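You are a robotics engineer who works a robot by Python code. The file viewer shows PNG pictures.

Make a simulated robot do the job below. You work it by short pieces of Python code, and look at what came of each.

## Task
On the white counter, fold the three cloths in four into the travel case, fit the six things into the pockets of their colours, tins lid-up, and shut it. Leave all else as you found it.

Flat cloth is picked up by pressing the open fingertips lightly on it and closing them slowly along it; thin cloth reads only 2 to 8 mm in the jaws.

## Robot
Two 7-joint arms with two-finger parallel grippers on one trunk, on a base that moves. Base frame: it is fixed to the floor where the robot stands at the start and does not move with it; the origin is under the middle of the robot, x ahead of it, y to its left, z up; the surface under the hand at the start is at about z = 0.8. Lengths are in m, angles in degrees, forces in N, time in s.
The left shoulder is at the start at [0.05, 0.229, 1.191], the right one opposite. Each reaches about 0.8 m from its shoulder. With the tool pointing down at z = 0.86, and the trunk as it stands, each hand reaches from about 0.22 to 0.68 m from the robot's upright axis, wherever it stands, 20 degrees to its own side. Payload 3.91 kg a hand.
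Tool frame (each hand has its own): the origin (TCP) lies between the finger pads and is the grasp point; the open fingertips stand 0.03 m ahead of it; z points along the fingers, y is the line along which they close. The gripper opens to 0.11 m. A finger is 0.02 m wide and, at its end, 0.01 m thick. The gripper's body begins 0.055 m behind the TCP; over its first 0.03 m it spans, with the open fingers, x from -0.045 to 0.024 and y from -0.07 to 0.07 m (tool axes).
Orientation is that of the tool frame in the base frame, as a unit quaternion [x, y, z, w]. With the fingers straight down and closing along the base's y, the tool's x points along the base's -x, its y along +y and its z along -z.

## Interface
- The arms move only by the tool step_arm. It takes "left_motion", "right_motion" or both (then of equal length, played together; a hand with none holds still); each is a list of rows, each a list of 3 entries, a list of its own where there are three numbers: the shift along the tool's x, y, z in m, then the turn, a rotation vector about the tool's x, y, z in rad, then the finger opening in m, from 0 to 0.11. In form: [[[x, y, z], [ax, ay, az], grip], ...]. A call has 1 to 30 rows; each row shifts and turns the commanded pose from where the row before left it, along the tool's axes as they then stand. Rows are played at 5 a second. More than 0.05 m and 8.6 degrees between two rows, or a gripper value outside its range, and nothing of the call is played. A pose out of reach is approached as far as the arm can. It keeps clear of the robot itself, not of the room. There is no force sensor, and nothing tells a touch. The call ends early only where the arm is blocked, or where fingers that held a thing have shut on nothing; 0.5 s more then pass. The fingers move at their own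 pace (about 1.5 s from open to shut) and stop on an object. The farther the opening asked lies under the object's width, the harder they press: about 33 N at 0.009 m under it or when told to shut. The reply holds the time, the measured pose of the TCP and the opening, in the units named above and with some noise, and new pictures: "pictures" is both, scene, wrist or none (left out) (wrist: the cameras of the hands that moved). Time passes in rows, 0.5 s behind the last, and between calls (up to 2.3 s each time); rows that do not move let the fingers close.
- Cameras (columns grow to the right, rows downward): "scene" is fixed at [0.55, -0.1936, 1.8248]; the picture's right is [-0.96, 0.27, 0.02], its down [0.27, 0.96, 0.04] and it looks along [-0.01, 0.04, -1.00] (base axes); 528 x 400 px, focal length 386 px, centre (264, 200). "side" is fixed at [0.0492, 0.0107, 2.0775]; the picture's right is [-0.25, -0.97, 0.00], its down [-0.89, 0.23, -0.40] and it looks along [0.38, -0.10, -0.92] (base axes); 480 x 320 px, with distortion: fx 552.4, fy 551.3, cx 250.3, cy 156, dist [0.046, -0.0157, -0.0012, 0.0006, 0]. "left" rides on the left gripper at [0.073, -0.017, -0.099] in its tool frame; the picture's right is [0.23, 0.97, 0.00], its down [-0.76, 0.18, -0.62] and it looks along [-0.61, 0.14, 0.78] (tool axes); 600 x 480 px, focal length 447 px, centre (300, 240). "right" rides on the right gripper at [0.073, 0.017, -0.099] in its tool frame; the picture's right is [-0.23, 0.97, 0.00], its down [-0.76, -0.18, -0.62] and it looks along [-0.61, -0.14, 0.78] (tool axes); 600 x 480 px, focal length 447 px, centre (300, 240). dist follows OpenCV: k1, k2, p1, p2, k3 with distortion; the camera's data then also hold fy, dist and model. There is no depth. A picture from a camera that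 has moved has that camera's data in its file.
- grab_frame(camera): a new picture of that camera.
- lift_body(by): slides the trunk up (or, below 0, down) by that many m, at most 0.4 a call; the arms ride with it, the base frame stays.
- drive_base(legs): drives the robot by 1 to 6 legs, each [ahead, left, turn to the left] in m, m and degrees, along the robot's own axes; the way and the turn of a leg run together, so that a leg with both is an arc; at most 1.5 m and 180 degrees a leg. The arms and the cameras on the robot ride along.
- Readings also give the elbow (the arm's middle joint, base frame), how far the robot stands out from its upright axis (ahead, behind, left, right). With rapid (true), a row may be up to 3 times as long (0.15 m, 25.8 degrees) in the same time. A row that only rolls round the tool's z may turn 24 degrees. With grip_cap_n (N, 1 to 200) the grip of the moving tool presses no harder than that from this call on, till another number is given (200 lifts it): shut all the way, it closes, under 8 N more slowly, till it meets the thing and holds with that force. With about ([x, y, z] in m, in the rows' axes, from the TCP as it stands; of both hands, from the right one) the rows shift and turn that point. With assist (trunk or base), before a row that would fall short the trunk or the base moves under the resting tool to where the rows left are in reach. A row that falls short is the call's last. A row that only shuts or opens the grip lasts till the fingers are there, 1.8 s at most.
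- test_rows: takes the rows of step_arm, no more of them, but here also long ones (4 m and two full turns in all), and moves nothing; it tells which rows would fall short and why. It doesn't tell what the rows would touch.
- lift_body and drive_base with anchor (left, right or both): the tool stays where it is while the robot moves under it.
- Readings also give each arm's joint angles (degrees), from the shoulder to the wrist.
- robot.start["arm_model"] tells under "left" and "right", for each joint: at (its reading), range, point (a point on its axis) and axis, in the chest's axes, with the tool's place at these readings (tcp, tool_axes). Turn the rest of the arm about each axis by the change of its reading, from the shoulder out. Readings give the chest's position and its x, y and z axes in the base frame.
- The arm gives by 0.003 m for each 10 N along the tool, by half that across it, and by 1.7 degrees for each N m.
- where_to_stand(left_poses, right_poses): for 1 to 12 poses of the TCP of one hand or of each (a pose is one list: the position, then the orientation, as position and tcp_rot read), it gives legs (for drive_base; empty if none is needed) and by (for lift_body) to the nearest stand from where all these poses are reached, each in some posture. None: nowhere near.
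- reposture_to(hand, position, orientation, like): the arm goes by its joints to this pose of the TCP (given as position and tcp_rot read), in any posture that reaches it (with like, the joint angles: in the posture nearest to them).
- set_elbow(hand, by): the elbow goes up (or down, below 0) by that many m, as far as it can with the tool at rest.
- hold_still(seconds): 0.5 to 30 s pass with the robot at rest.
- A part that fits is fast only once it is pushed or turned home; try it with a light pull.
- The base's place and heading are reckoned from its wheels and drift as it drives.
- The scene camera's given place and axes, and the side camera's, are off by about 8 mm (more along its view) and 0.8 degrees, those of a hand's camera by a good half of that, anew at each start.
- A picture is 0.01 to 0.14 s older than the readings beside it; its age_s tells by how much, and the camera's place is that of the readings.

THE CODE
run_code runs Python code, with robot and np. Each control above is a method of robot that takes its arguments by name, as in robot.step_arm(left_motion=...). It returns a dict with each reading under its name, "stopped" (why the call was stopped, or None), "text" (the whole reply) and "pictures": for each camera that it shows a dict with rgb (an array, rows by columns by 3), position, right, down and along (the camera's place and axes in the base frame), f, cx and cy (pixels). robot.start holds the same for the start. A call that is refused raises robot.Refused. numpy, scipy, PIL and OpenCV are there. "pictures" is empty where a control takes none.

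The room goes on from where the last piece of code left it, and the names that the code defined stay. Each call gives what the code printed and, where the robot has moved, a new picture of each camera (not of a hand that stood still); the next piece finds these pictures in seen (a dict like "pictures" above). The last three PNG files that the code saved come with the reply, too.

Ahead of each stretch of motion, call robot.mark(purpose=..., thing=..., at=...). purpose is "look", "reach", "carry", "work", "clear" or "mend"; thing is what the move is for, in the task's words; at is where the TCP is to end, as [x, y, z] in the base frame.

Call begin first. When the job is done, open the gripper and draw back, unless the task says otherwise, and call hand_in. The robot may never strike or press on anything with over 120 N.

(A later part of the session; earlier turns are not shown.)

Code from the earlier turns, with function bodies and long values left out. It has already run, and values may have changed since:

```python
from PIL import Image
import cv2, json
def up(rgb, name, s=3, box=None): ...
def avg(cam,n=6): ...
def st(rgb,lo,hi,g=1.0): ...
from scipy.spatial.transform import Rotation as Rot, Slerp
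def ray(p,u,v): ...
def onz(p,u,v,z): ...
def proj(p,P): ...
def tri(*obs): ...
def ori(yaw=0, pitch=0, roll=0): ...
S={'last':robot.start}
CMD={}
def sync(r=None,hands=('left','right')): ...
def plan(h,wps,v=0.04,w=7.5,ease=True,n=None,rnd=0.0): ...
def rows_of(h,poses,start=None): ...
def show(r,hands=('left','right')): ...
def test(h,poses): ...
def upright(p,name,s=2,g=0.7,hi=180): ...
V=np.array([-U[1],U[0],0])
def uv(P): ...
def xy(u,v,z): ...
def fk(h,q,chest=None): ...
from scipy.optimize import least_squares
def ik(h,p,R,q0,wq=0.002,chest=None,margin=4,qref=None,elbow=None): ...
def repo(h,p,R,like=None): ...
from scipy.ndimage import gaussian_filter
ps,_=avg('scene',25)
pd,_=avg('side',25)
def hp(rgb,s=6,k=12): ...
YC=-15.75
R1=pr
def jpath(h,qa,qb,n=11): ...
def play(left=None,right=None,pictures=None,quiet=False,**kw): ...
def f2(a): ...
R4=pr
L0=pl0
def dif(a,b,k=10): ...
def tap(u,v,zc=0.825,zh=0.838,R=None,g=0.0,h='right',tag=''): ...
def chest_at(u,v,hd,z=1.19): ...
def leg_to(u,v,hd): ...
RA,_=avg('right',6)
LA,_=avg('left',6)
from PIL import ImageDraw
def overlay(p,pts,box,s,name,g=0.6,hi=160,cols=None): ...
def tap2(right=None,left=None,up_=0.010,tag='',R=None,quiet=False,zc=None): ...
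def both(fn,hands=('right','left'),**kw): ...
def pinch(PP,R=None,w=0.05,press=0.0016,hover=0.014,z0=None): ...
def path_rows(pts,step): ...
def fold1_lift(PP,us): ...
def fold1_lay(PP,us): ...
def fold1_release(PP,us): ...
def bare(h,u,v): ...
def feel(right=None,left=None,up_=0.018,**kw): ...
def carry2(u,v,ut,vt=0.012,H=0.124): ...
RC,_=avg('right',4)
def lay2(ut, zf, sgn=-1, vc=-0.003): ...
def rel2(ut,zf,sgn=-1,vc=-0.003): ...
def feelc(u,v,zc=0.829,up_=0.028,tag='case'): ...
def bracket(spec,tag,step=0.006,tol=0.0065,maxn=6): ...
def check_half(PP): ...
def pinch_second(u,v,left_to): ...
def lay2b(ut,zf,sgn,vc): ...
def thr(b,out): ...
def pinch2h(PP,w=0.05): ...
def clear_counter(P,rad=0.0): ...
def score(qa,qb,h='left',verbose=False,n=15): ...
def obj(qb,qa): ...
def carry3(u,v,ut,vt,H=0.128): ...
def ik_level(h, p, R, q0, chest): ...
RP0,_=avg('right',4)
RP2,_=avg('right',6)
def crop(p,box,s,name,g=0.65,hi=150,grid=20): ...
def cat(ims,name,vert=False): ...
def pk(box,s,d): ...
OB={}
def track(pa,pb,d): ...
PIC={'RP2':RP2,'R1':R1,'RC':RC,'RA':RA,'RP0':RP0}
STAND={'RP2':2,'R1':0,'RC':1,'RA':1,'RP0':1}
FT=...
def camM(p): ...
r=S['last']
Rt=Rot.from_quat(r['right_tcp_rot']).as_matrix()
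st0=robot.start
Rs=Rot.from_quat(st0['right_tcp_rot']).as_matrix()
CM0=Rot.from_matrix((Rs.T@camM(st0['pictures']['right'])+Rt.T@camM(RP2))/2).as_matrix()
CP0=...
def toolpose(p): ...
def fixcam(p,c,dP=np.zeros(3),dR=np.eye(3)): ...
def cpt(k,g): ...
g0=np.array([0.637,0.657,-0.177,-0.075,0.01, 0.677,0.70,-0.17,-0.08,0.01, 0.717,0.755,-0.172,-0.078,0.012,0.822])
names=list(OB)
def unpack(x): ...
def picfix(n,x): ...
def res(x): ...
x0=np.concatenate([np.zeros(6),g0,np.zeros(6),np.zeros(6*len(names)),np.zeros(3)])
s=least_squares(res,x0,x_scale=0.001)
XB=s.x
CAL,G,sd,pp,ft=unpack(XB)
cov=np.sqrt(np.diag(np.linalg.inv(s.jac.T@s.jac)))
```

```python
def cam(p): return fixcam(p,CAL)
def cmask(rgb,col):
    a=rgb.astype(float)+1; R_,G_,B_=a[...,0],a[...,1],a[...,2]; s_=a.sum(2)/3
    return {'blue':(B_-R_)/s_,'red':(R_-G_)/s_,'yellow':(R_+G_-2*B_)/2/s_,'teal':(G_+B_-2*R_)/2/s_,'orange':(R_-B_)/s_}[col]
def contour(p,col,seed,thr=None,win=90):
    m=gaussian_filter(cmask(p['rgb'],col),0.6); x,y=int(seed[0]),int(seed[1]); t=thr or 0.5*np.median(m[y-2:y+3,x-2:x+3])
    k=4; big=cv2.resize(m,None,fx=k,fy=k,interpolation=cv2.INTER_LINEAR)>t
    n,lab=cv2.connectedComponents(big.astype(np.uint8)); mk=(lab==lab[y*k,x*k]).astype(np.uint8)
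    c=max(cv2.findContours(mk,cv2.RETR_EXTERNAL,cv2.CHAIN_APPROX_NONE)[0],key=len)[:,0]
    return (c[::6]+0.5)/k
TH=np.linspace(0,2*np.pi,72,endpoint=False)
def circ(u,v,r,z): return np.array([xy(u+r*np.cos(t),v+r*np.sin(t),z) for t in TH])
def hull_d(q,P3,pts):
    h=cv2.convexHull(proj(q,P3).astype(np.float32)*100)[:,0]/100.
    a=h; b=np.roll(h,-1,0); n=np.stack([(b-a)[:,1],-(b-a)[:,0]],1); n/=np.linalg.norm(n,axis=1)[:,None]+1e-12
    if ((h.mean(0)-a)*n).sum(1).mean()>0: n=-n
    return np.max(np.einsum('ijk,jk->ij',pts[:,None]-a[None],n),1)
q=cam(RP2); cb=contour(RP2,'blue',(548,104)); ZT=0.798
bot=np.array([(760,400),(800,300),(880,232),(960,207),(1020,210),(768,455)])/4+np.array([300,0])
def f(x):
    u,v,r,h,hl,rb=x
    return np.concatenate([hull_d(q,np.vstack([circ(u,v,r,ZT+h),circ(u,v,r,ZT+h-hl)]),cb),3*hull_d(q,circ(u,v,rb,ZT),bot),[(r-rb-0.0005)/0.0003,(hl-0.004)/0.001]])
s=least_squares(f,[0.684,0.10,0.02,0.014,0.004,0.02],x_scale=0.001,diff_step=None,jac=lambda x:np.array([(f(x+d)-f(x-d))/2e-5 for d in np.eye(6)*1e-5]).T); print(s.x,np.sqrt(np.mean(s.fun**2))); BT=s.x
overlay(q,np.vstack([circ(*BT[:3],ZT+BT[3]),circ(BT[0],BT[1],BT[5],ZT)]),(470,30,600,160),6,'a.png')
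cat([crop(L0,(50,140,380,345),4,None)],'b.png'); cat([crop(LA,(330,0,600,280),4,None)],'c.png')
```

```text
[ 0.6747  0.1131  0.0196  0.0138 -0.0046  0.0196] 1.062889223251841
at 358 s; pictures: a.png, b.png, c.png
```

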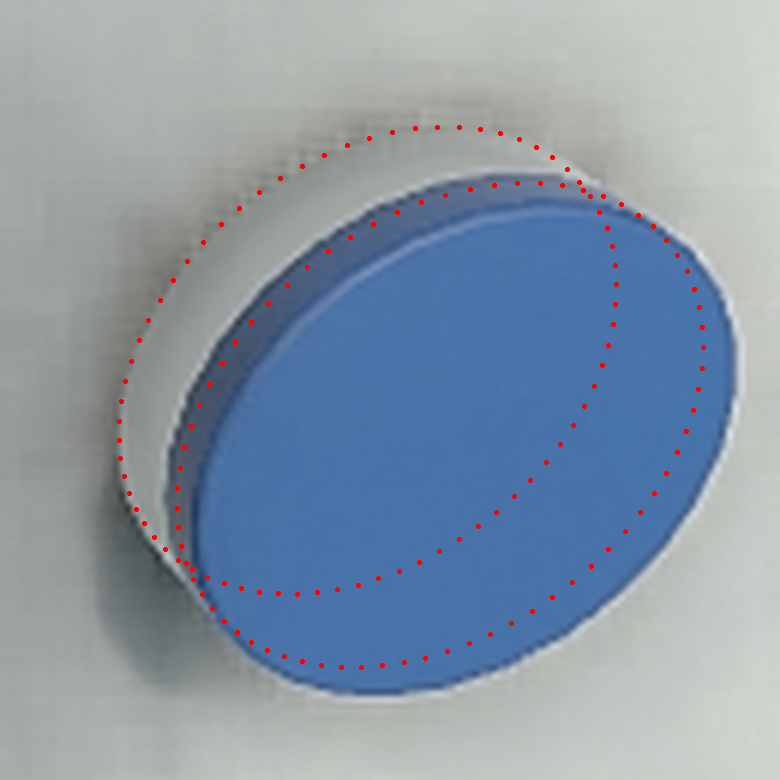

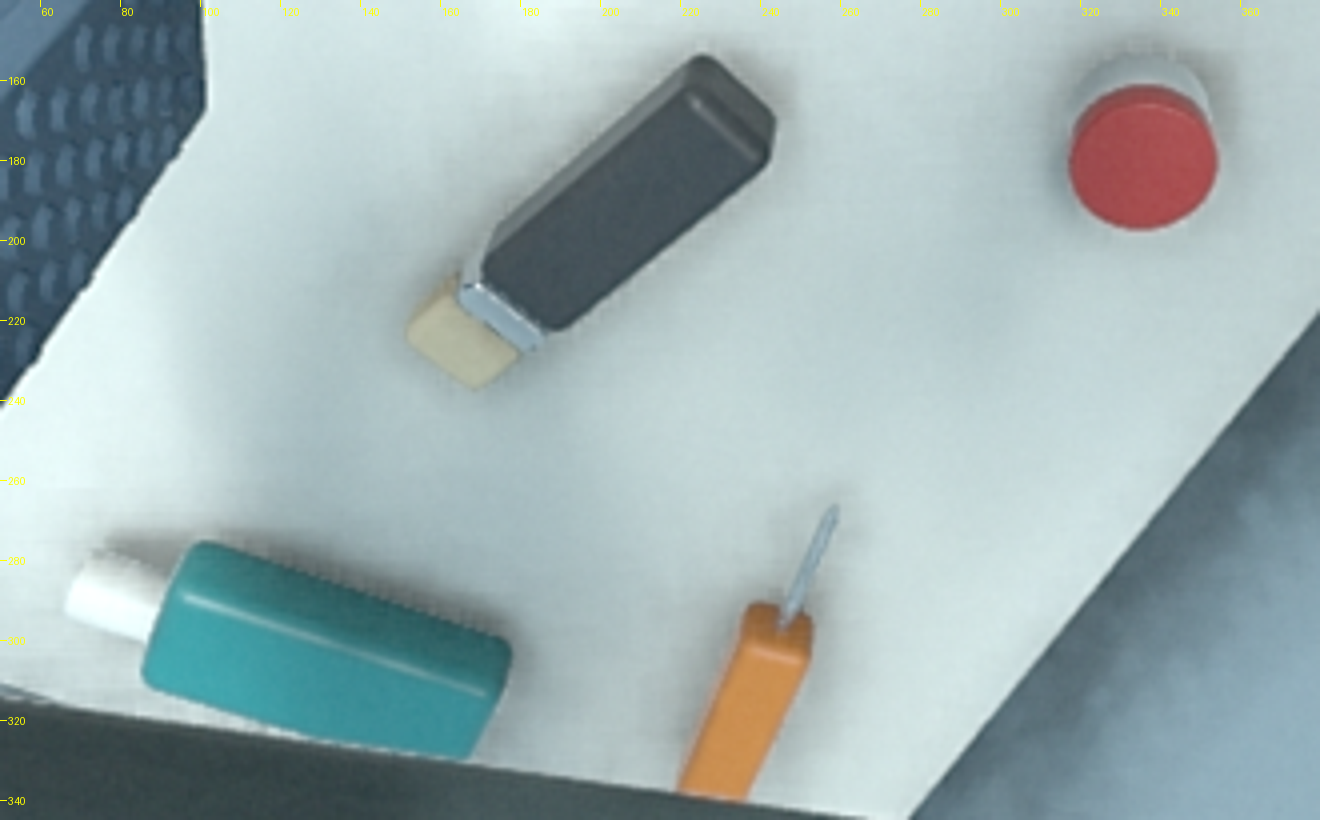

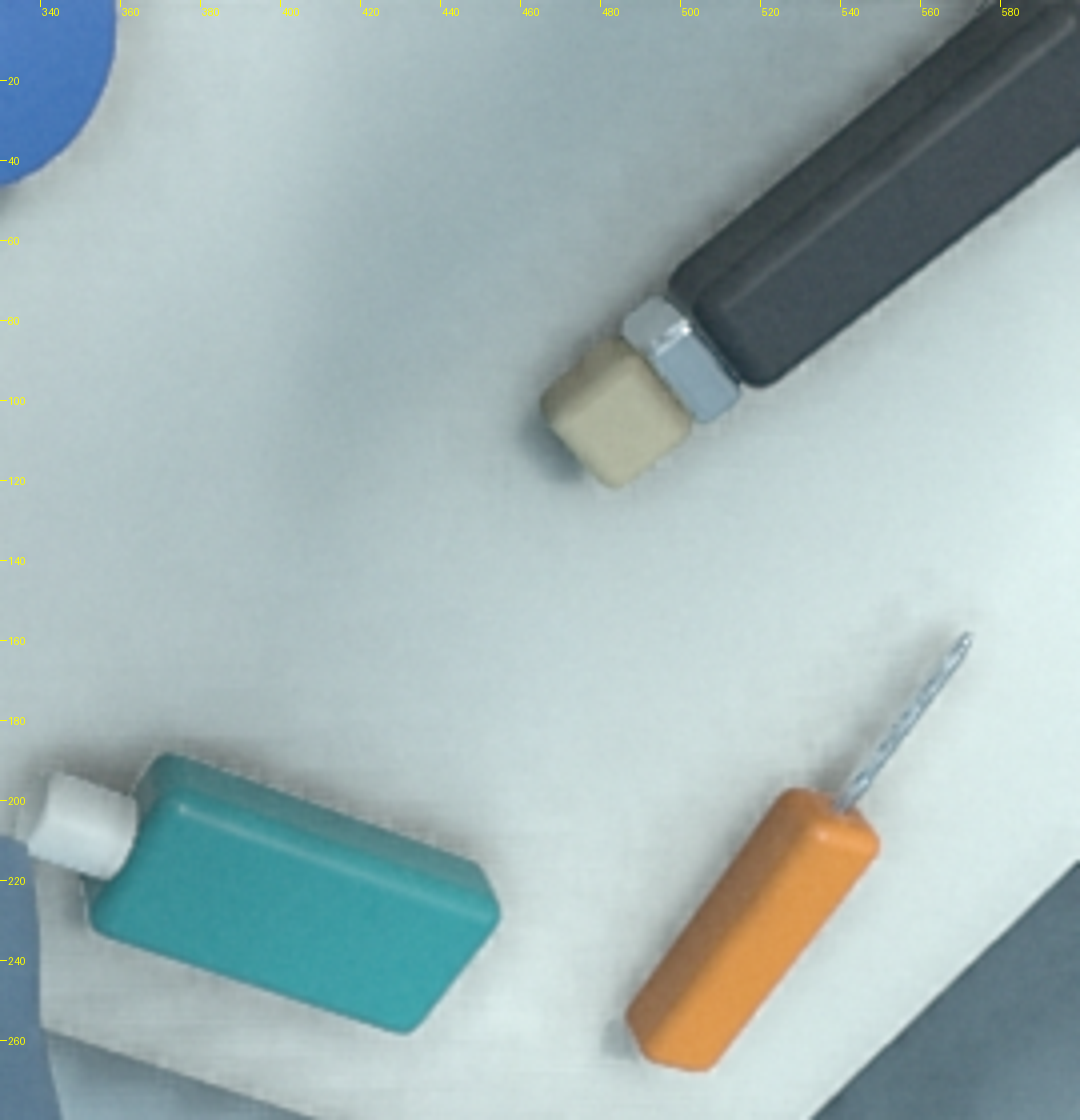

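```python
def onv(p,u_,v_,vv):
    o,d=ray(p,u_,v_); t=(vv-o@V)/(d@V); return uv(o+d*t)
qC=picfix('RC',XB); q1_=picfix('R1',XB); qA=picfix('RA',XB); q2_=picfix('RP2',XB)
print('rim left outer',[uv(onz(q2_,*a,0.832)) for a in [(455,40),(456,275)]],'back inner',uv(onz(q2_,400,288,0.832)),'front inner',uv(onz(q2_,380,42,0.832)))
print('lid left edge',[onv(qC,*f2(a),0.066) for a in [(380,612),(345,510),(303,388)]], 'lid inner corner',[onv(qC,*f2(a),0.062) for a in [(388,535),(355,440)]])
print('right wall foot (R1)',[uv(onz(q1_,150+x/4,190+y/4,G[15])) for x,y in [(102,332),(210,543)]])
print('back wall foot',[uv(onz(q2_,x/4,80+y/4,G[15])) for x,y in [(20,1031),(880,897)]])
def fitcirc(q,pts,z):
    P=np.array([uv(onz(q,*a,z))[:2] for a in pts]); A=np.c_[2*P,np.ones(len(P))]; s=np.linalg.lstsq(A,(P**2).sum(1),rcond=None)[0]
    return np.array([s[0],s[1],np.sqrt(s[2]+s[0]**2+s[1]**2)])
print('red',fitcirc(q1_,[(150+x/4,190+y/4) for x,y in [(199,340),(222,382),(285,403),(340,382),(356,348),(335,308),(212,308)]],G[15]))
print('yellow',fitcirc(q1_,[(150+x/4,190+y/4) for x,y in [(259,490),(280,453),(345,435),(410,457),(436,498),(277,528)]],G[15]))
print('blue',fitcirc(q2_,[(x/4,80+y/4) for x,y in [(2,812),(80,833),(140,877),(167,930),(145,972),(80,988),(2,972)]],G[15]))
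for nm,a in (('blue',(587,360)),('yellow',(641,358)),('red',(688,360)),('teal',(587,458)),('black',(643,457)),('orange',(687,457))): print(nm,uv(onz(ps,a[0]/3,a[1]/3,0.812)))
print('lid top (scene+side)',[uv(tri((ps,a[0]/3,a[1]/3),(pd,b[0]/3,b[1]/3))[0]) for a,b in [((482,692),(737,153)),((482,280),(1125,160)),((440,692),(737,120)),((436,280),(1122,128))]])
```

```text
rim left outer [array([0.6316, 0.0669, 0.832 ]), array([0.7613, 0.0675, 0.832 ])] back inner [0.7646 0.0356 0.832 ] front inner [0.626  0.0384 0.832 ]
lid left edge [array([0.7745, 0.066 , 0.8352]), array([0.7784, 0.066 , 0.8774]), array([0.7819, 0.066 , 0.9162])] lid inner corner [array([0.8021, 0.062 , 0.8328]), array([0.7992, 0.062 , 0.8792])]
right wall foot (R1) [array([ 0.639 , -0.2386,  0.8196]), array([ 0.6964, -0.2392,  0.8196])]
back wall foot [array([ 0.7655, -0.2301,  0.8196]), array([ 0.7667, -0.0768,  0.8196])]
red [ 0.6488 -0.2096  0.0139]
yellow [ 0.6894 -0.2091  0.0169]
blue [ 0.7374 -0.2086  0.0206]
blue [ 0.7412 -0.2077  0.812 ]
yellow [ 0.6946 -0.2096  0.812 ]
red [ 0.654 -0.208  0.812]
teal [ 0.7418 -0.1232  0.812 ]
black [ 0.6933 -0.1242  0.812 ]
orange [ 0.6551 -0.1242  0.812 ]
lid top (scene+side) [array([0.7912, 0.0554, 0.9799]), array([ 0.7912, -0.2461,  0.9744]), array([0.8214, 0.0557, 0.9809]), array([ 0.8266, -0.2477,  0.9667])]
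at 358 s; pictures: none, as the robot has not moved
```

```python
RB_=ori(YC,3)
def tcp_for(u,v,ztip,R):
    # TCP for the middle of the fingertips' ends at (u,v,ztip)
    return xy(u,v,ztip)-R@np.array([0,0,0.03])
robot.mark(purpose='reach',thing='blue tin',at=tcp_for(BT[0],BT[1],ZT+0.012,RB_).tolist())
r=robot.set_elbow(hand='right',by=-0.09); S['last']=r; show(r,['right']); print(uv(r['right_elbow']))
cyc=plan('right',[(tcp_for(BT[0],BT[1],ZT+0.045,RB_),RB_,0.058),(tcp_for(BT[0],BT[1],ZT+0.012,RB_),None),(tcp_for(BT[0],BT[1],ZT+0.065,RB_),None),(xy(0.69,-0.15,0.895),None),(xy(0.737,-0.209,0.89),None),(xy(0.737,-0.209,0.855),None),(xy(0.70,-0.2,0.90),None),(xy(0.649,-0.209,0.89),None),(xy(0.6,0.2,0.89),ori(YC+60))])
test('right',cyc)
r=play(right=plan('right',[(xy(0.665,0.085,0.905),RB_,0.058),(tcp_for(BT[0],BT[1],ZT+0.042,RB_),RB_,0.058)],v=0.03,rnd=0.8))
H1,_=avg('right',4); crop(H1,(150,20,470,280),4,'a.png')
```

```text
right pos [0.6199, -0.1727, 0.9155] err mm [0.3 0.  0.1] deg [-0.1  0.   0. ] grip 0.0 elbow [0.4711, -0.4349, 1.109] q [13.9, 57.5, -30.8, 115.0, 55.3, -91.2, 78.5]
t 360.1 stopped None chest [0.1573, -0.0507, 1.2749] base [0.159, -0.0485, 26.5]
[ 0.5715 -0.2907  1.109 ]
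every row is in reach
right pos [0.6782, -0.0739, 0.8703] err mm [-0.4 -0.   0.3] deg [ 0. -0.  0.] grip 0.0579 elbow [0.5069, -0.3249, 1.0583] q [29.5, 36.3, -41.5, 92.0, 42.6, -92.3, 75.8]
t 361.8 stopped None chest [0.1572, -0.0507, 1.2749] base [0.159, -0.0485, 26.5]
at 362 s; pictures: scene, right, side, a.png
```

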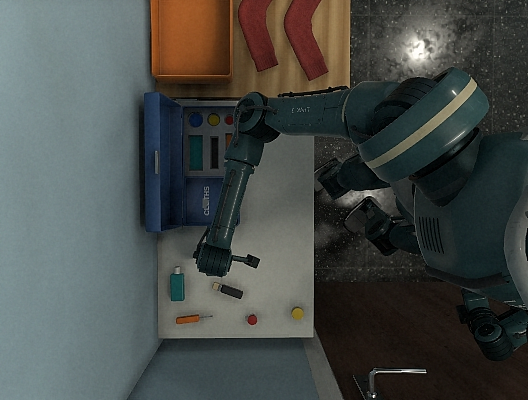

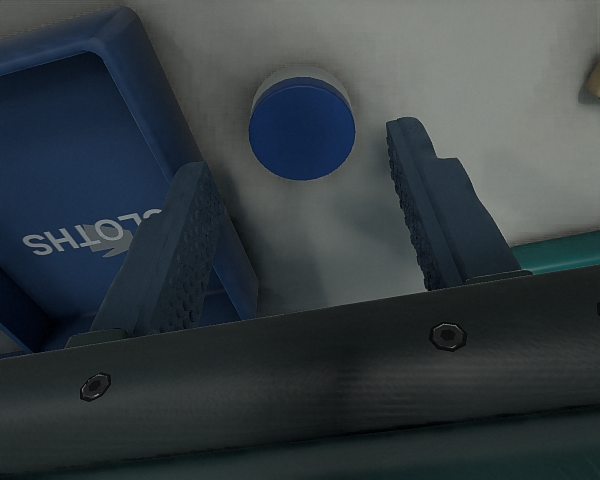

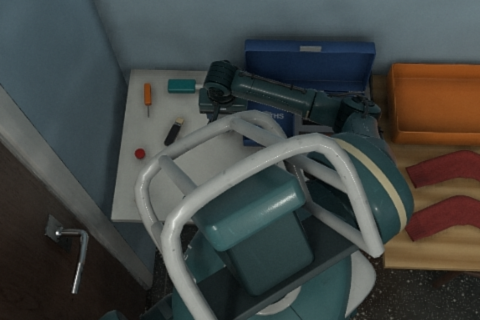

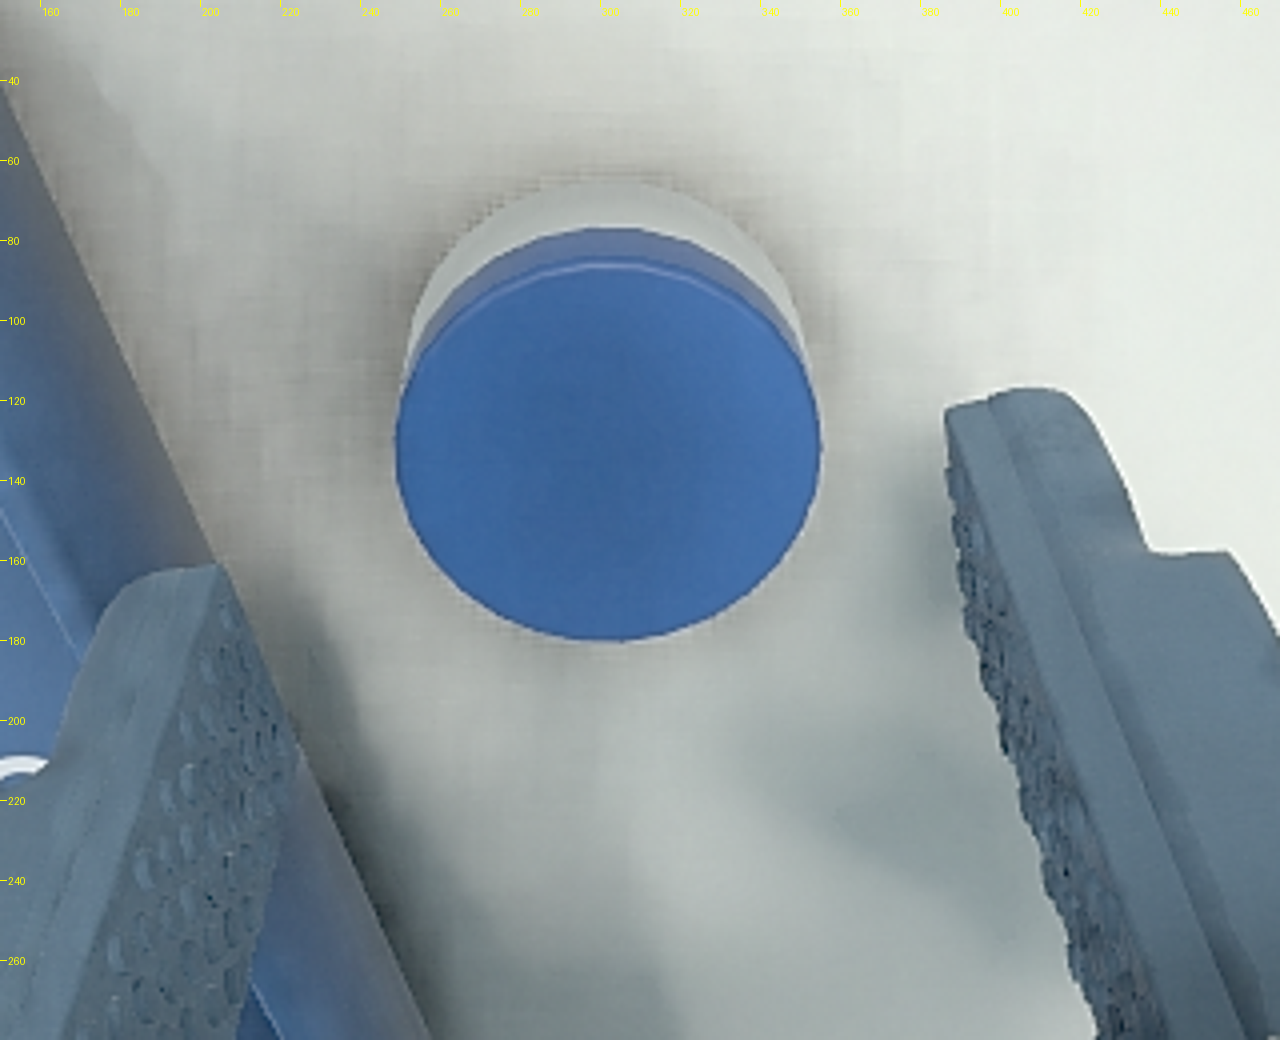

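```python
def lsq(f,x0,d=1e-5):
    n=len(x0); s=least_squares(f,x0,x_scale=0.001,jac=lambda x:np.array([(f(x+e)-f(x-e))/(2*d) for e in np.eye(n)*d]).T,loss='soft_l1'); return s.x,np.sqrt(np.mean(s.fun**2))
qH=cam(H1); c1=contour(H1,'blue',(300,130)); b1=np.array([(150+x/4,20+y/4) for x,y in [(610,182),(500,210),(425,285),(720,210),(790,290)]])
def f(x):
    u,v,r,zt,hl,zb=x; e=[]
    for q_,c_,b_ in ((cam(RP2),cb,bot),(qH,c1,b1)):
        e+=[hull_d(q_,np.vstack([circ(u,v,r,zt),circ(u,v,r,zt-hl)]),c_),2*hull_d(q_,circ(u,v,r,zb),b_)]
    return np.concatenate(e)
x,e=lsq(f,np.array([0.6747,0.1131,0.0196,0.8165,0.0046,0.798])); print(x,e)
def f(x):
    u,v,zt,hl,zb=x; r=0.0196
    return np.concatenate([hull_d(qH,np.vstack([circ(u,v,r,zt),circ(u,v,r,zt-hl)]),c1),2*hull_d(qH,circ(u,v,r,zb),b1)])
x2,e=lsq(f,np.array([0.6747,0.1131,0.8165,0.0046,0.798])); print(x2,e)
crop(H1,(10,190,170,290),8,'a.png',hi=110)
print([uv(onz(qH,*a,0.802)) for a in [(92,232),(135,228),(105,256),(125,255)]])
```

```text
[0.6757 0.1136 0.0197 0.8157 0.0046 0.7966] 1.0678047453028028
[0.6752 0.1137 0.8169 0.0037 0.7986] 0.7018118812634775
[array([0.71  , 0.0024, 0.802 ]), array([0.7125, 0.0236, 0.802 ]), array([0.726 , 0.0004, 0.802 ]), array([0.7278, 0.0105, 0.802 ])]
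at 362 s; pictures: a.png
```

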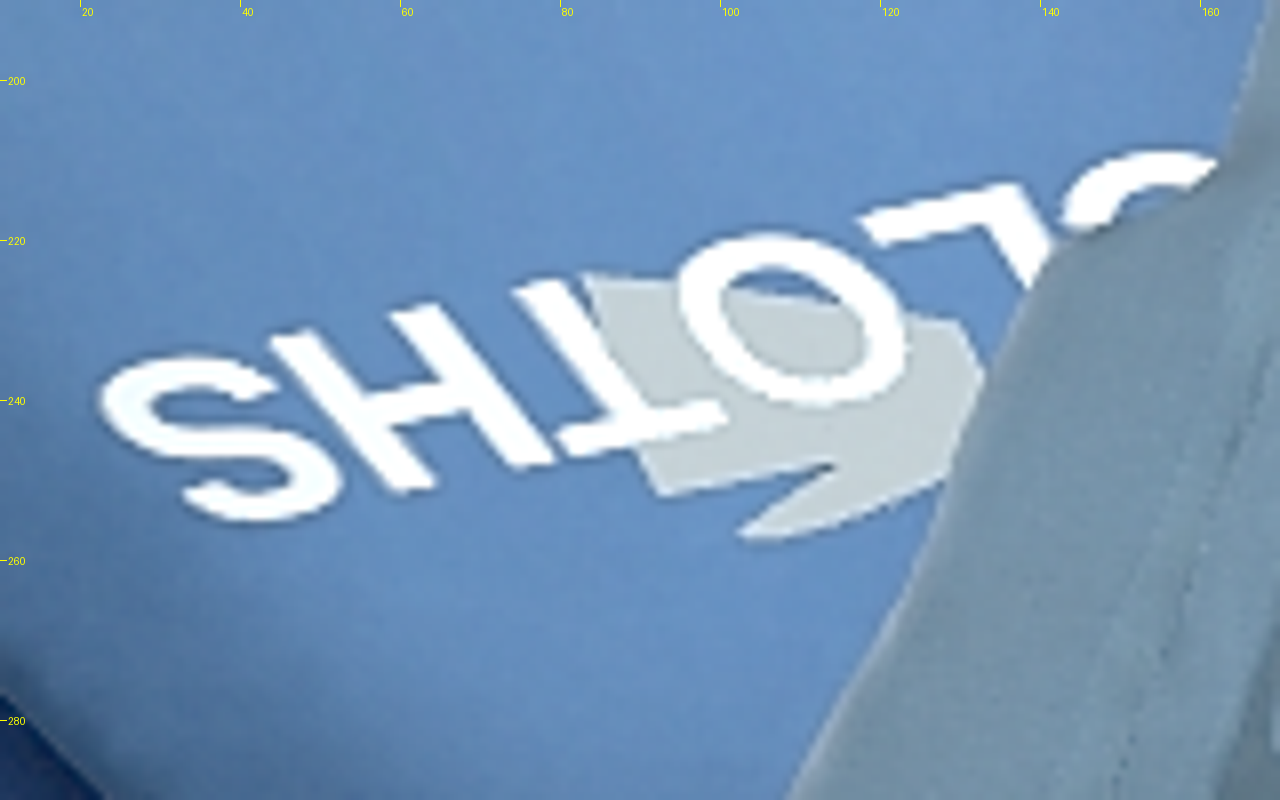

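```python
def descend(p,R,g,v=0.012):
    return plan('right',[(p,R,g)],v=v)
def grip():
    return play(right=[(CMD['right'][0],CMD['right'][1],0.0)])
ub,vb=0.6754,0.1137
r=play(right=descend(tcp_for(ub,vb,0.8100,RB_),RB_,0.051))
r=grip(); GP=np.array(r['right_position']); GR=Rot.from_quat(r['right_tcp_rot']).as_matrix()
robot.mark(purpose='carry',thing='blue tin',at=xy(0.7374,-0.209,0.857).tolist())
seq=plan('right',[(tcp_for(ub,vb,0.868,RB_),RB_),(xy(0.68,0.07,0.902),RB_),(xy(0.705,-0.17,0.90),RB_),(tcp_for(0.7354,-0.209,0.853,RB_),RB_)],v=0.032,rnd=0.7)
test('right',seq)
r=play(right=seq)
H2,_=avg('right',5); crop(H2,(150,20,470,300),4,'a.png')
```

```text
right pos [0.6796, -0.0737, 0.8399] err mm [ 0.2 -0.2 -0.1] deg [ 0.  -0.1  0. ] grip 0.0519 elbow [0.5018, -0.3191, 1.051] q [28.3, 34.7, -42.6, 87.3, 40.7, -87.9, 74.3]
t 363.3 stopped None chest [0.1572, -0.0507, 1.2749] base [0.159, -0.0485, 26.5]
right pos [0.6797, -0.0737, 0.8399] err mm [ 0.3 -0.2 -0.1] deg [ 0.  -0.1  0. ] grip 0.0387 elbow [0.5018, -0.3191, 1.051] q [28.3, 34.7, -42.5, 87.3, 40.7, -87.8, 74.3]
t 363.8 stopped None chest [0.1572, -0.0507, 1.2749] base [0.159, -0.0485, 26.5]
every row is in reach
right pos [0.6498, -0.4013, 0.8831] err mm [ 0.3 -1.   0.1] deg [ 0.1 -0.   0.2] grip 0.0385 elbow [0.466, -0.497, 1.297] q [-18.9, 97.2, -28.9, 99.3, 86.2, -39.8, 54.0]
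t 367.0 stopped None chest [0.1572, -0.0507, 1.2749] base [0.159, -0.0485, 26.5]
at 367 s; pictures: scene, right, side, a.png
```

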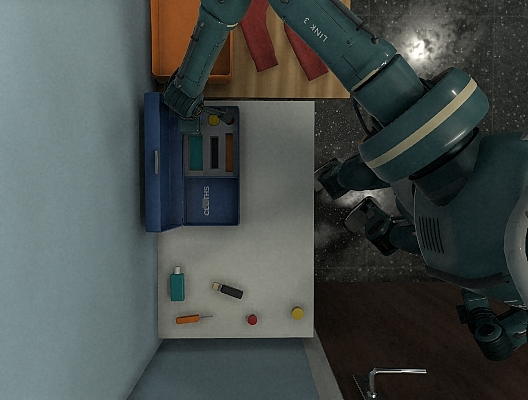

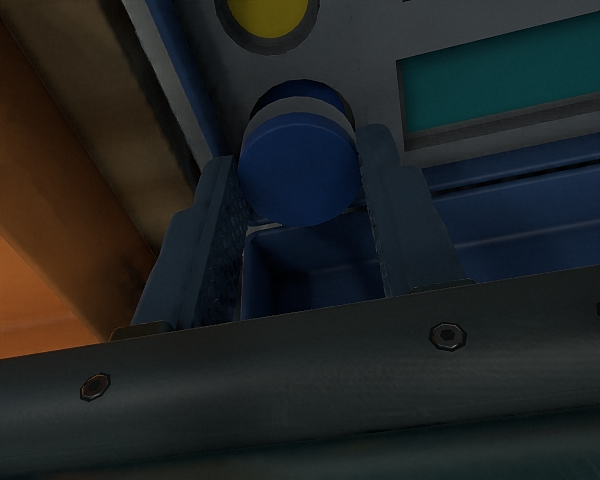

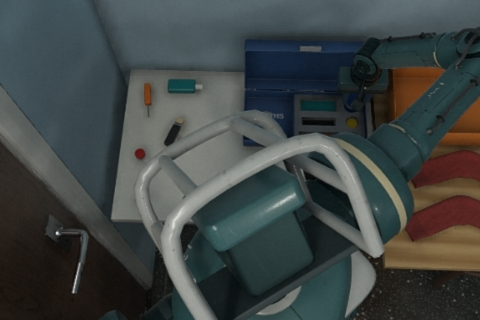

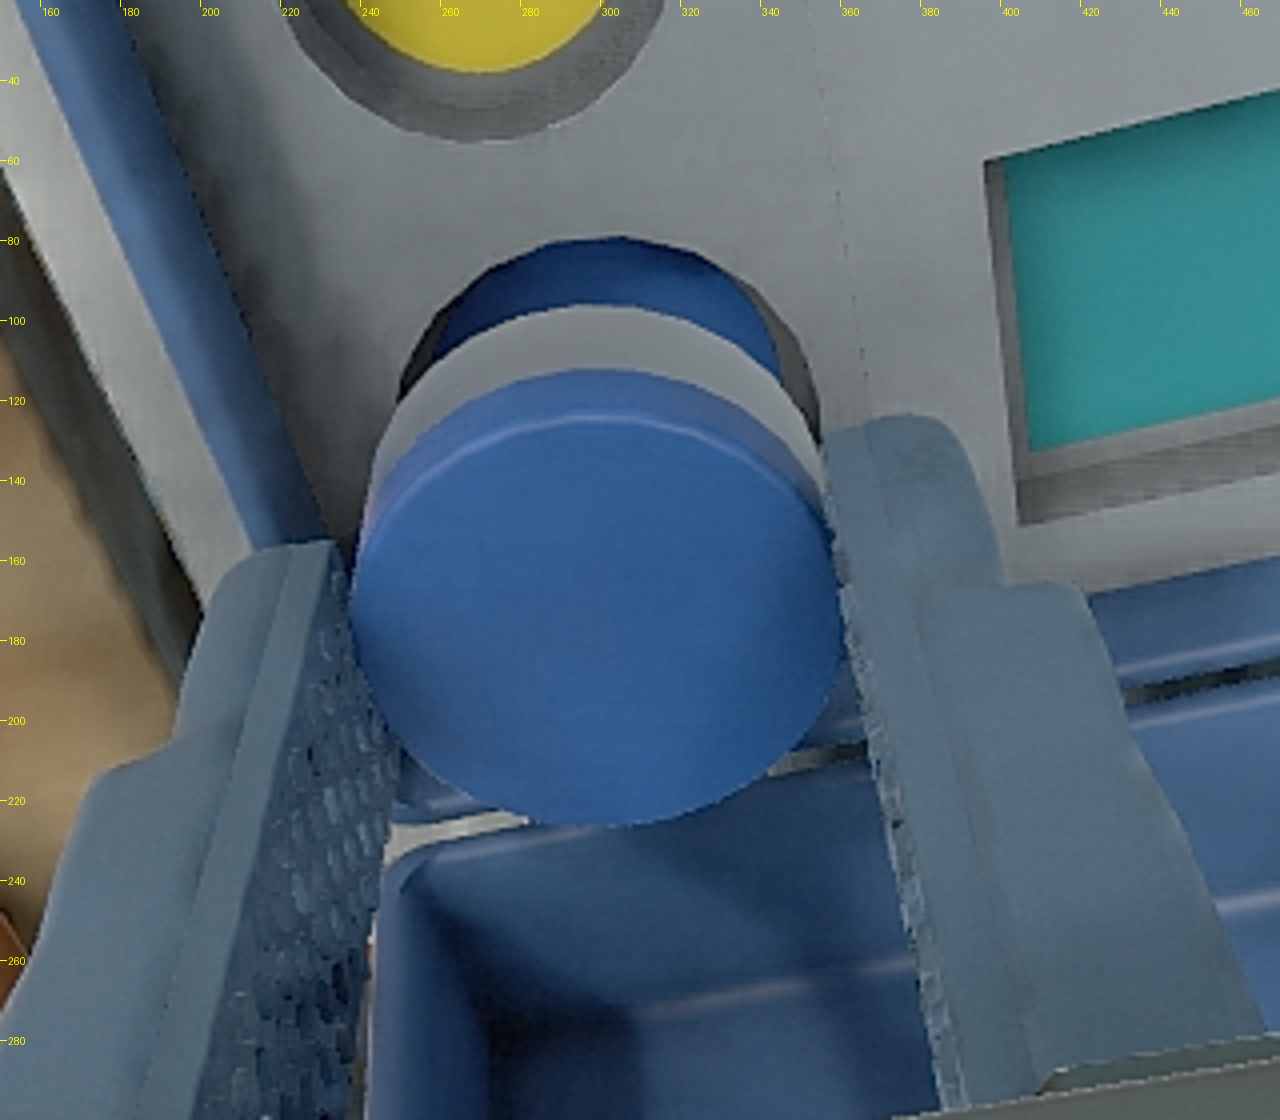

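```python
RND={'blue':np.array([0.7374,-0.209,0.0214]),'yellow':np.array([0.6894,-0.209,0.0170]),'red':np.array([0.6488,-0.2093,0.0140])}
C0=np.array([0.69,-0.15])
def casept(p,d):   # p: (u,v,z) in the case model; d: du,dv,dz,yaw
    p=np.atleast_2d(p); c,s_=np.cos(d[3]),np.sin(d[3]); a=p[:,:2]-C0
    return np.array([xy(C0[0]+c*x-s_*y+d[0],C0[1]+s_*x+c*y+d[1],z+d[2]) for (x,y),z in zip(a,p[:,2])])
def fitcase(q,corners={},arcs={},prior=(0.005,0.005,0.003,0.02)):
    def f(d):
        e=[np.array(d)/np.array(prior)]
        if corners: e.append((proj(q,casept(np.array([uv(cpt(k,G)) for k in corners]),d))-np.array(list(corners.values()))).ravel()/0.5)
        for k,pts in arcs.items():
            c=uv(casept([RND[k][0],RND[k][1],G[15]],d)[0]); e.append(hull_d(q,circ(c[0],c[1],RND[k][2],c[2]),np.array(pts))/0.5)
        return np.concatenate(e)
    d,e=lsq(f,np.zeros(4)); print('case shift mm',(d[:3]*1000).round(1),'yaw',round(np.degrees(d[3]),2),'rms',round(e,2)); return d
def PX(box,s,pts): return np.array([(box[0]+x/s,box[1]+y/s) for x,y in pts])
q=cam(H2); bx=(150,20)
arcs={'blue':PX(bx,4,[(400,400),(435,318),(490,268),(550,244),(620,236),(690,254),(750,287),(790,335),(818,405)]),'yellow':PX(bx,4,[(295,5),(345,85),(410,130),(480,142),(560,123),(620,75),(662,5)])}
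for k in arcs: print(k,fitcirc(q,arcs[k],G[15]))
d=fitcase(q,pk(bx,4,{'tNR':(984,160),'tFR':(1018,525),'tFRb':(1017,482)}),arcs)
top=PX(bx,4,[(353,600),(385,715),(470,795),(600,826),(720,803),(810,730),(843,630)]); bt=PX(bx,4,[(375,465),(420,375),(500,322),(595,303),(690,325),(770,380),(820,460)])
def fittin(q,top,bt,r,h,x0):
    f=lambda x:np.concatenate([hull_d(q,circ(x[0],x[1],r,x[2]),top),hull_d(q,circ(x[3],x[4],r,x[2]-h),bt),[(x[2]-x0[2])/0.001]])
    x,e=lsq(f,np.array([x0[0],x0[1],x0[2],x0[0],x0[1]])); print('tin top',x[:3],'bottom',x[3:],x[2]-h,'rms',round(e,2)); return x
P,R=toolpose(H2); pred=uv(P+R@GR.T@(xy(ub,vb,0.8165)-GP)); print('pred',pred)
x=fittin(q,top,bt,0.0197,0.0184,pred)
print('pocket',uv(casept([0.7374,-0.209,G[15]],d)[0]),'TCP',uv(P))
print('wall inner foot',[uv(onz(q,*a,G[15]+d[2])) for a in PX(bx,4,[(135,30),(325,530)])],'outer top',[uv(onz(q,*a,0.831+d[2])) for a in PX(bx,4,[(25,30),(250,540)])])
```

```text
blue [ 0.74   -0.2096  0.0207]
yellow [ 0.6936 -0.21    0.016 ]
case shift mm [ 2.5 -1.2 -0.9] yaw 0.93 rms 2.46
pred [ 0.7353 -0.2095  0.8597]
tin top [ 0.7357 -0.2098  0.8597] bottom [ 0.7355 -0.21  ] 0.841309145088165 rms 0.62
pocket [ 0.7408 -0.2094  0.8187] TCP [ 0.7342 -0.2096  0.8831]
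wall inner foot [array([ 0.6937, -0.2398,  0.8187]), array([ 0.7432, -0.24  ,  0.8187])] outer top [array([ 0.6891, -0.2449,  0.8301]), array([ 0.7364, -0.2439,  0.8301])]
at 367 s; pictures: none, as the robot has not moved
```

```python
for z in (0.817,0.8185,0.82):
    a=uv(onz(q,*PX(bx,4,[(984,160)])[0],z)); b=uv(onz(q,*PX(bx,4,[(1018,525)])[0],z))
    print(z,'teal',a,b,'width',np.linalg.norm(a-b).round(4),'blue',fitcirc(q,arcs['blue'],z),'yellow',fitcirc(q,arcs['yellow'],z))
overlay(q,np.vstack([circ(0.7404,-0.2096,0.0209,0.8187),circ(0.7355,-0.21,0.0197,0.8413)]),(220,60,380,200),8,'a.png')
```

```text
0.817 teal [ 0.722  -0.1706  0.817 ] [ 0.7604 -0.1704  0.817 ] width 0.0385 blue [ 0.7414 -0.2099  0.021 ] yellow [ 0.6942 -0.2103  0.0163]
0.8185 teal [ 0.7214 -0.1708  0.8185] [ 0.7595 -0.1706  0.8185] width 0.0381 blue [ 0.7406 -0.2097  0.0208] yellow [ 0.6939 -0.2101  0.0161]
0.82 teal [ 0.7208 -0.171   0.82  ] [ 0.7585 -0.1708  0.82  ] width 0.0378 blue [ 0.7398 -0.2096  0.0207] yellow [ 0.6935 -0.21    0.016 ]
at 367 s; pictures: a.png
```

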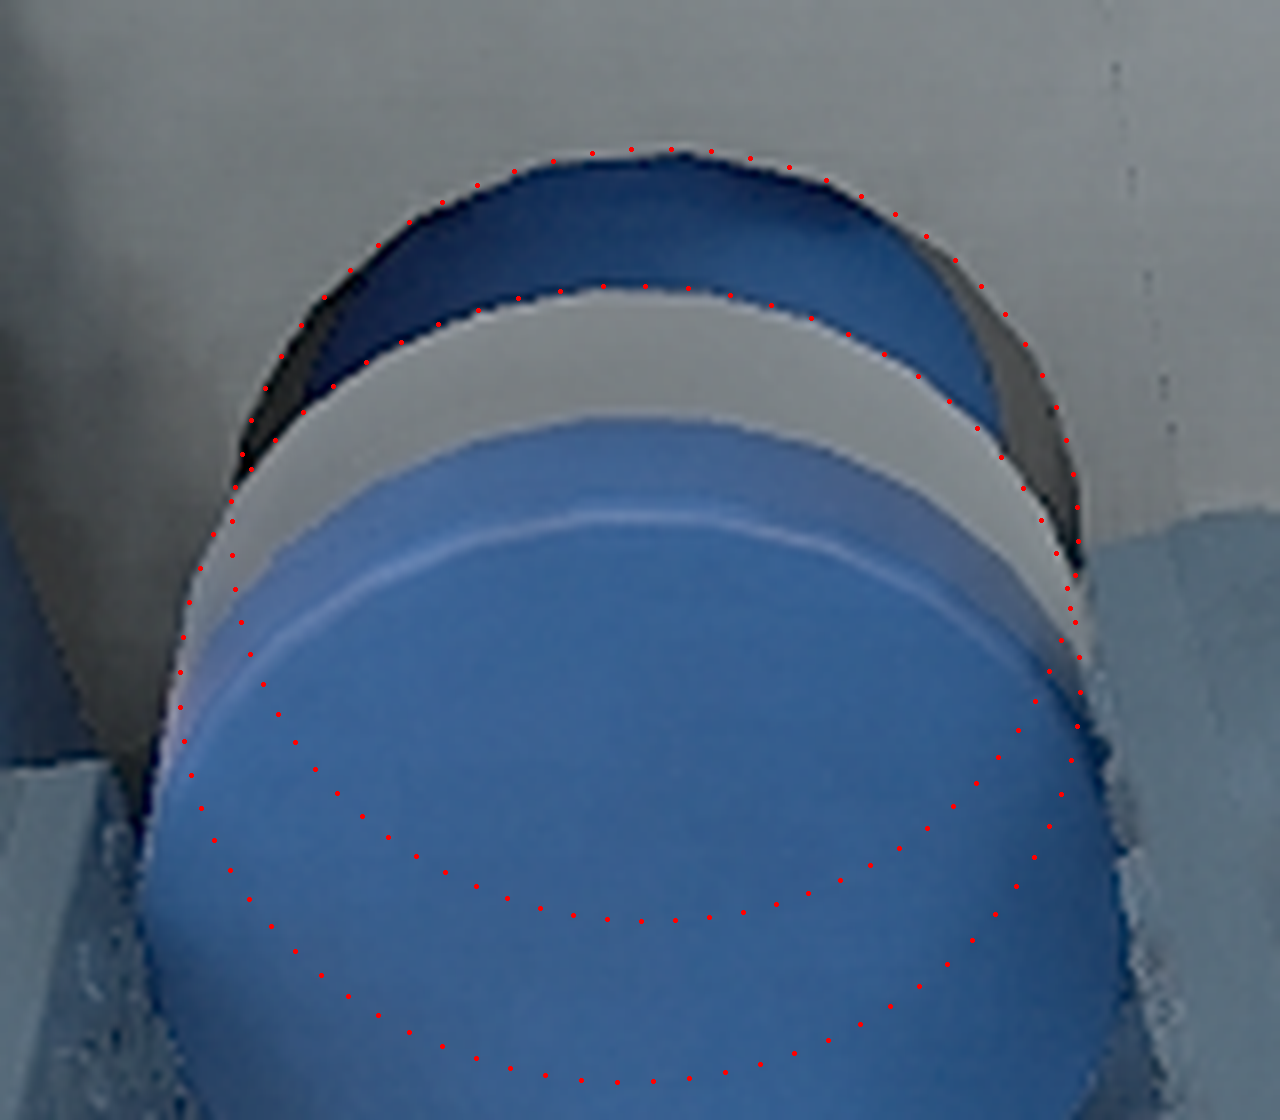

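```python
def nudge(du,dv,dz,g=None,v=0.008,R=None,**kw):
    p=CMD['right'][0]+xy(du,dv,dz); return play(right=plan('right',[(p,R,g)],v=v),**kw)
r=nudge(0.0048,0.0006,-0.0195)
H3,_=avg('right',5); q=cam(H3); P,R=toolpose(H3); P2,R2_=toolpose(H2)
tb=uv(P+R@R2_.T@(xy(0.7355,-0.21,0.8413)-P2)); print('tin bottom',tb)
overlay(q,np.vstack([circ(0.7403,-0.2096,0.0208,0.8192),circ(tb[0],tb[1],0.0197,tb[2])]),(220,60,380,200),8,'a.png',cols=['red']*72+['lime']*72)
```

```text
right pos [0.6546, -0.4008, 0.8632] err mm [ 0.3  0.3 -0.3] deg [ 0.1 -0.   0.2] grip 0.0385 elbow [0.4559, -0.5029, 1.2618] q [-18.3, 90.2, -25.8, 95.8, 81.4, -44.3, 52.8]
t 368.3 stopped None chest [0.1573, -0.0508, 1.2749] base [0.159, -0.0485, 26.5]
tin bottom [ 0.7401 -0.2082  0.8215]
at 368 s; pictures: scene, right, side, a.png
```

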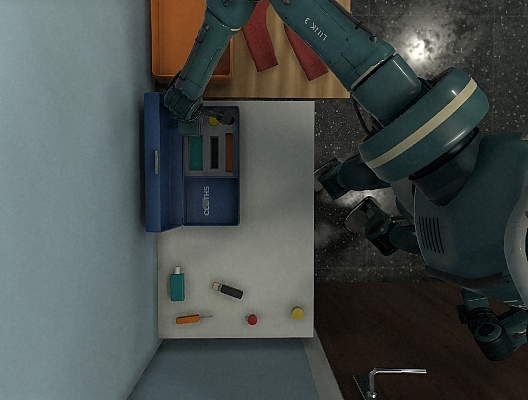

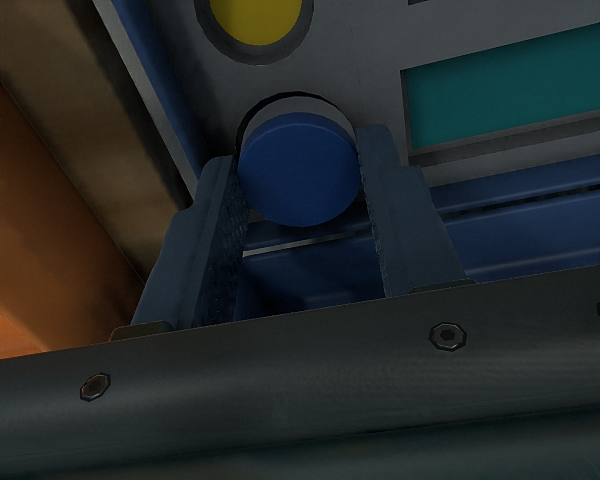

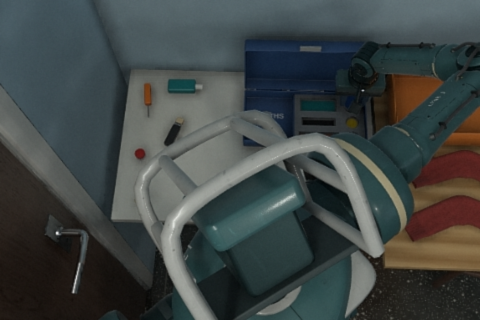

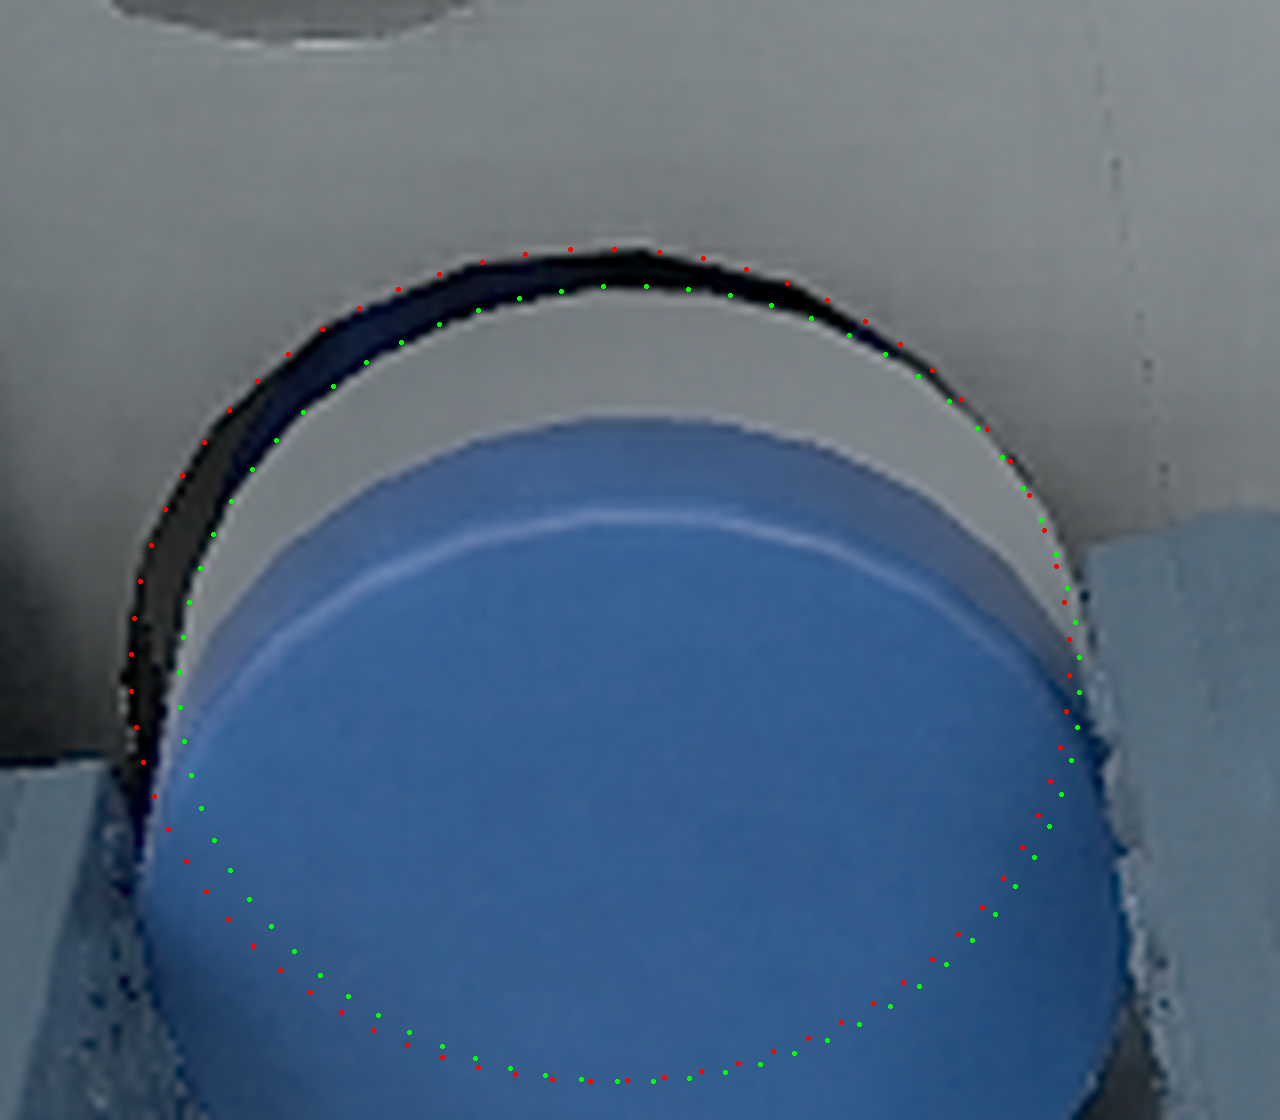

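```python
p=CMD['right'][0]
r=play(right=[(p+xy(0.0002,-0.001,-0.0005),RB_,0.0),(p+xy(0.0002,-0.001,-0.003),RB_,0.0),(p+xy(0.0002,-0.001,-0.0055),RB_,0.0),(p+xy(0.0002,-0.001,-0.0078),RB_,0.0)])
H4,_=avg('right',3); crop(H4,(180,60,420,250),5,'a.png')
```

```text
right pos [0.6541, -0.4022, 0.8556] err mm [-0.2 -0.1 -0.1] deg [ 0.1 -0.   0.2] grip 0.0385 elbow [0.4529, -0.5051, 1.2521] q [-17.9, 88.3, -25.6, 94.7, 80.1, -45.0, 52.2]
t 369.4 stopped None chest [0.1572, -0.0507, 1.2749] base [0.159, -0.0485, 26.5]
at 369 s; pictures: scene, right, side, a.png
```

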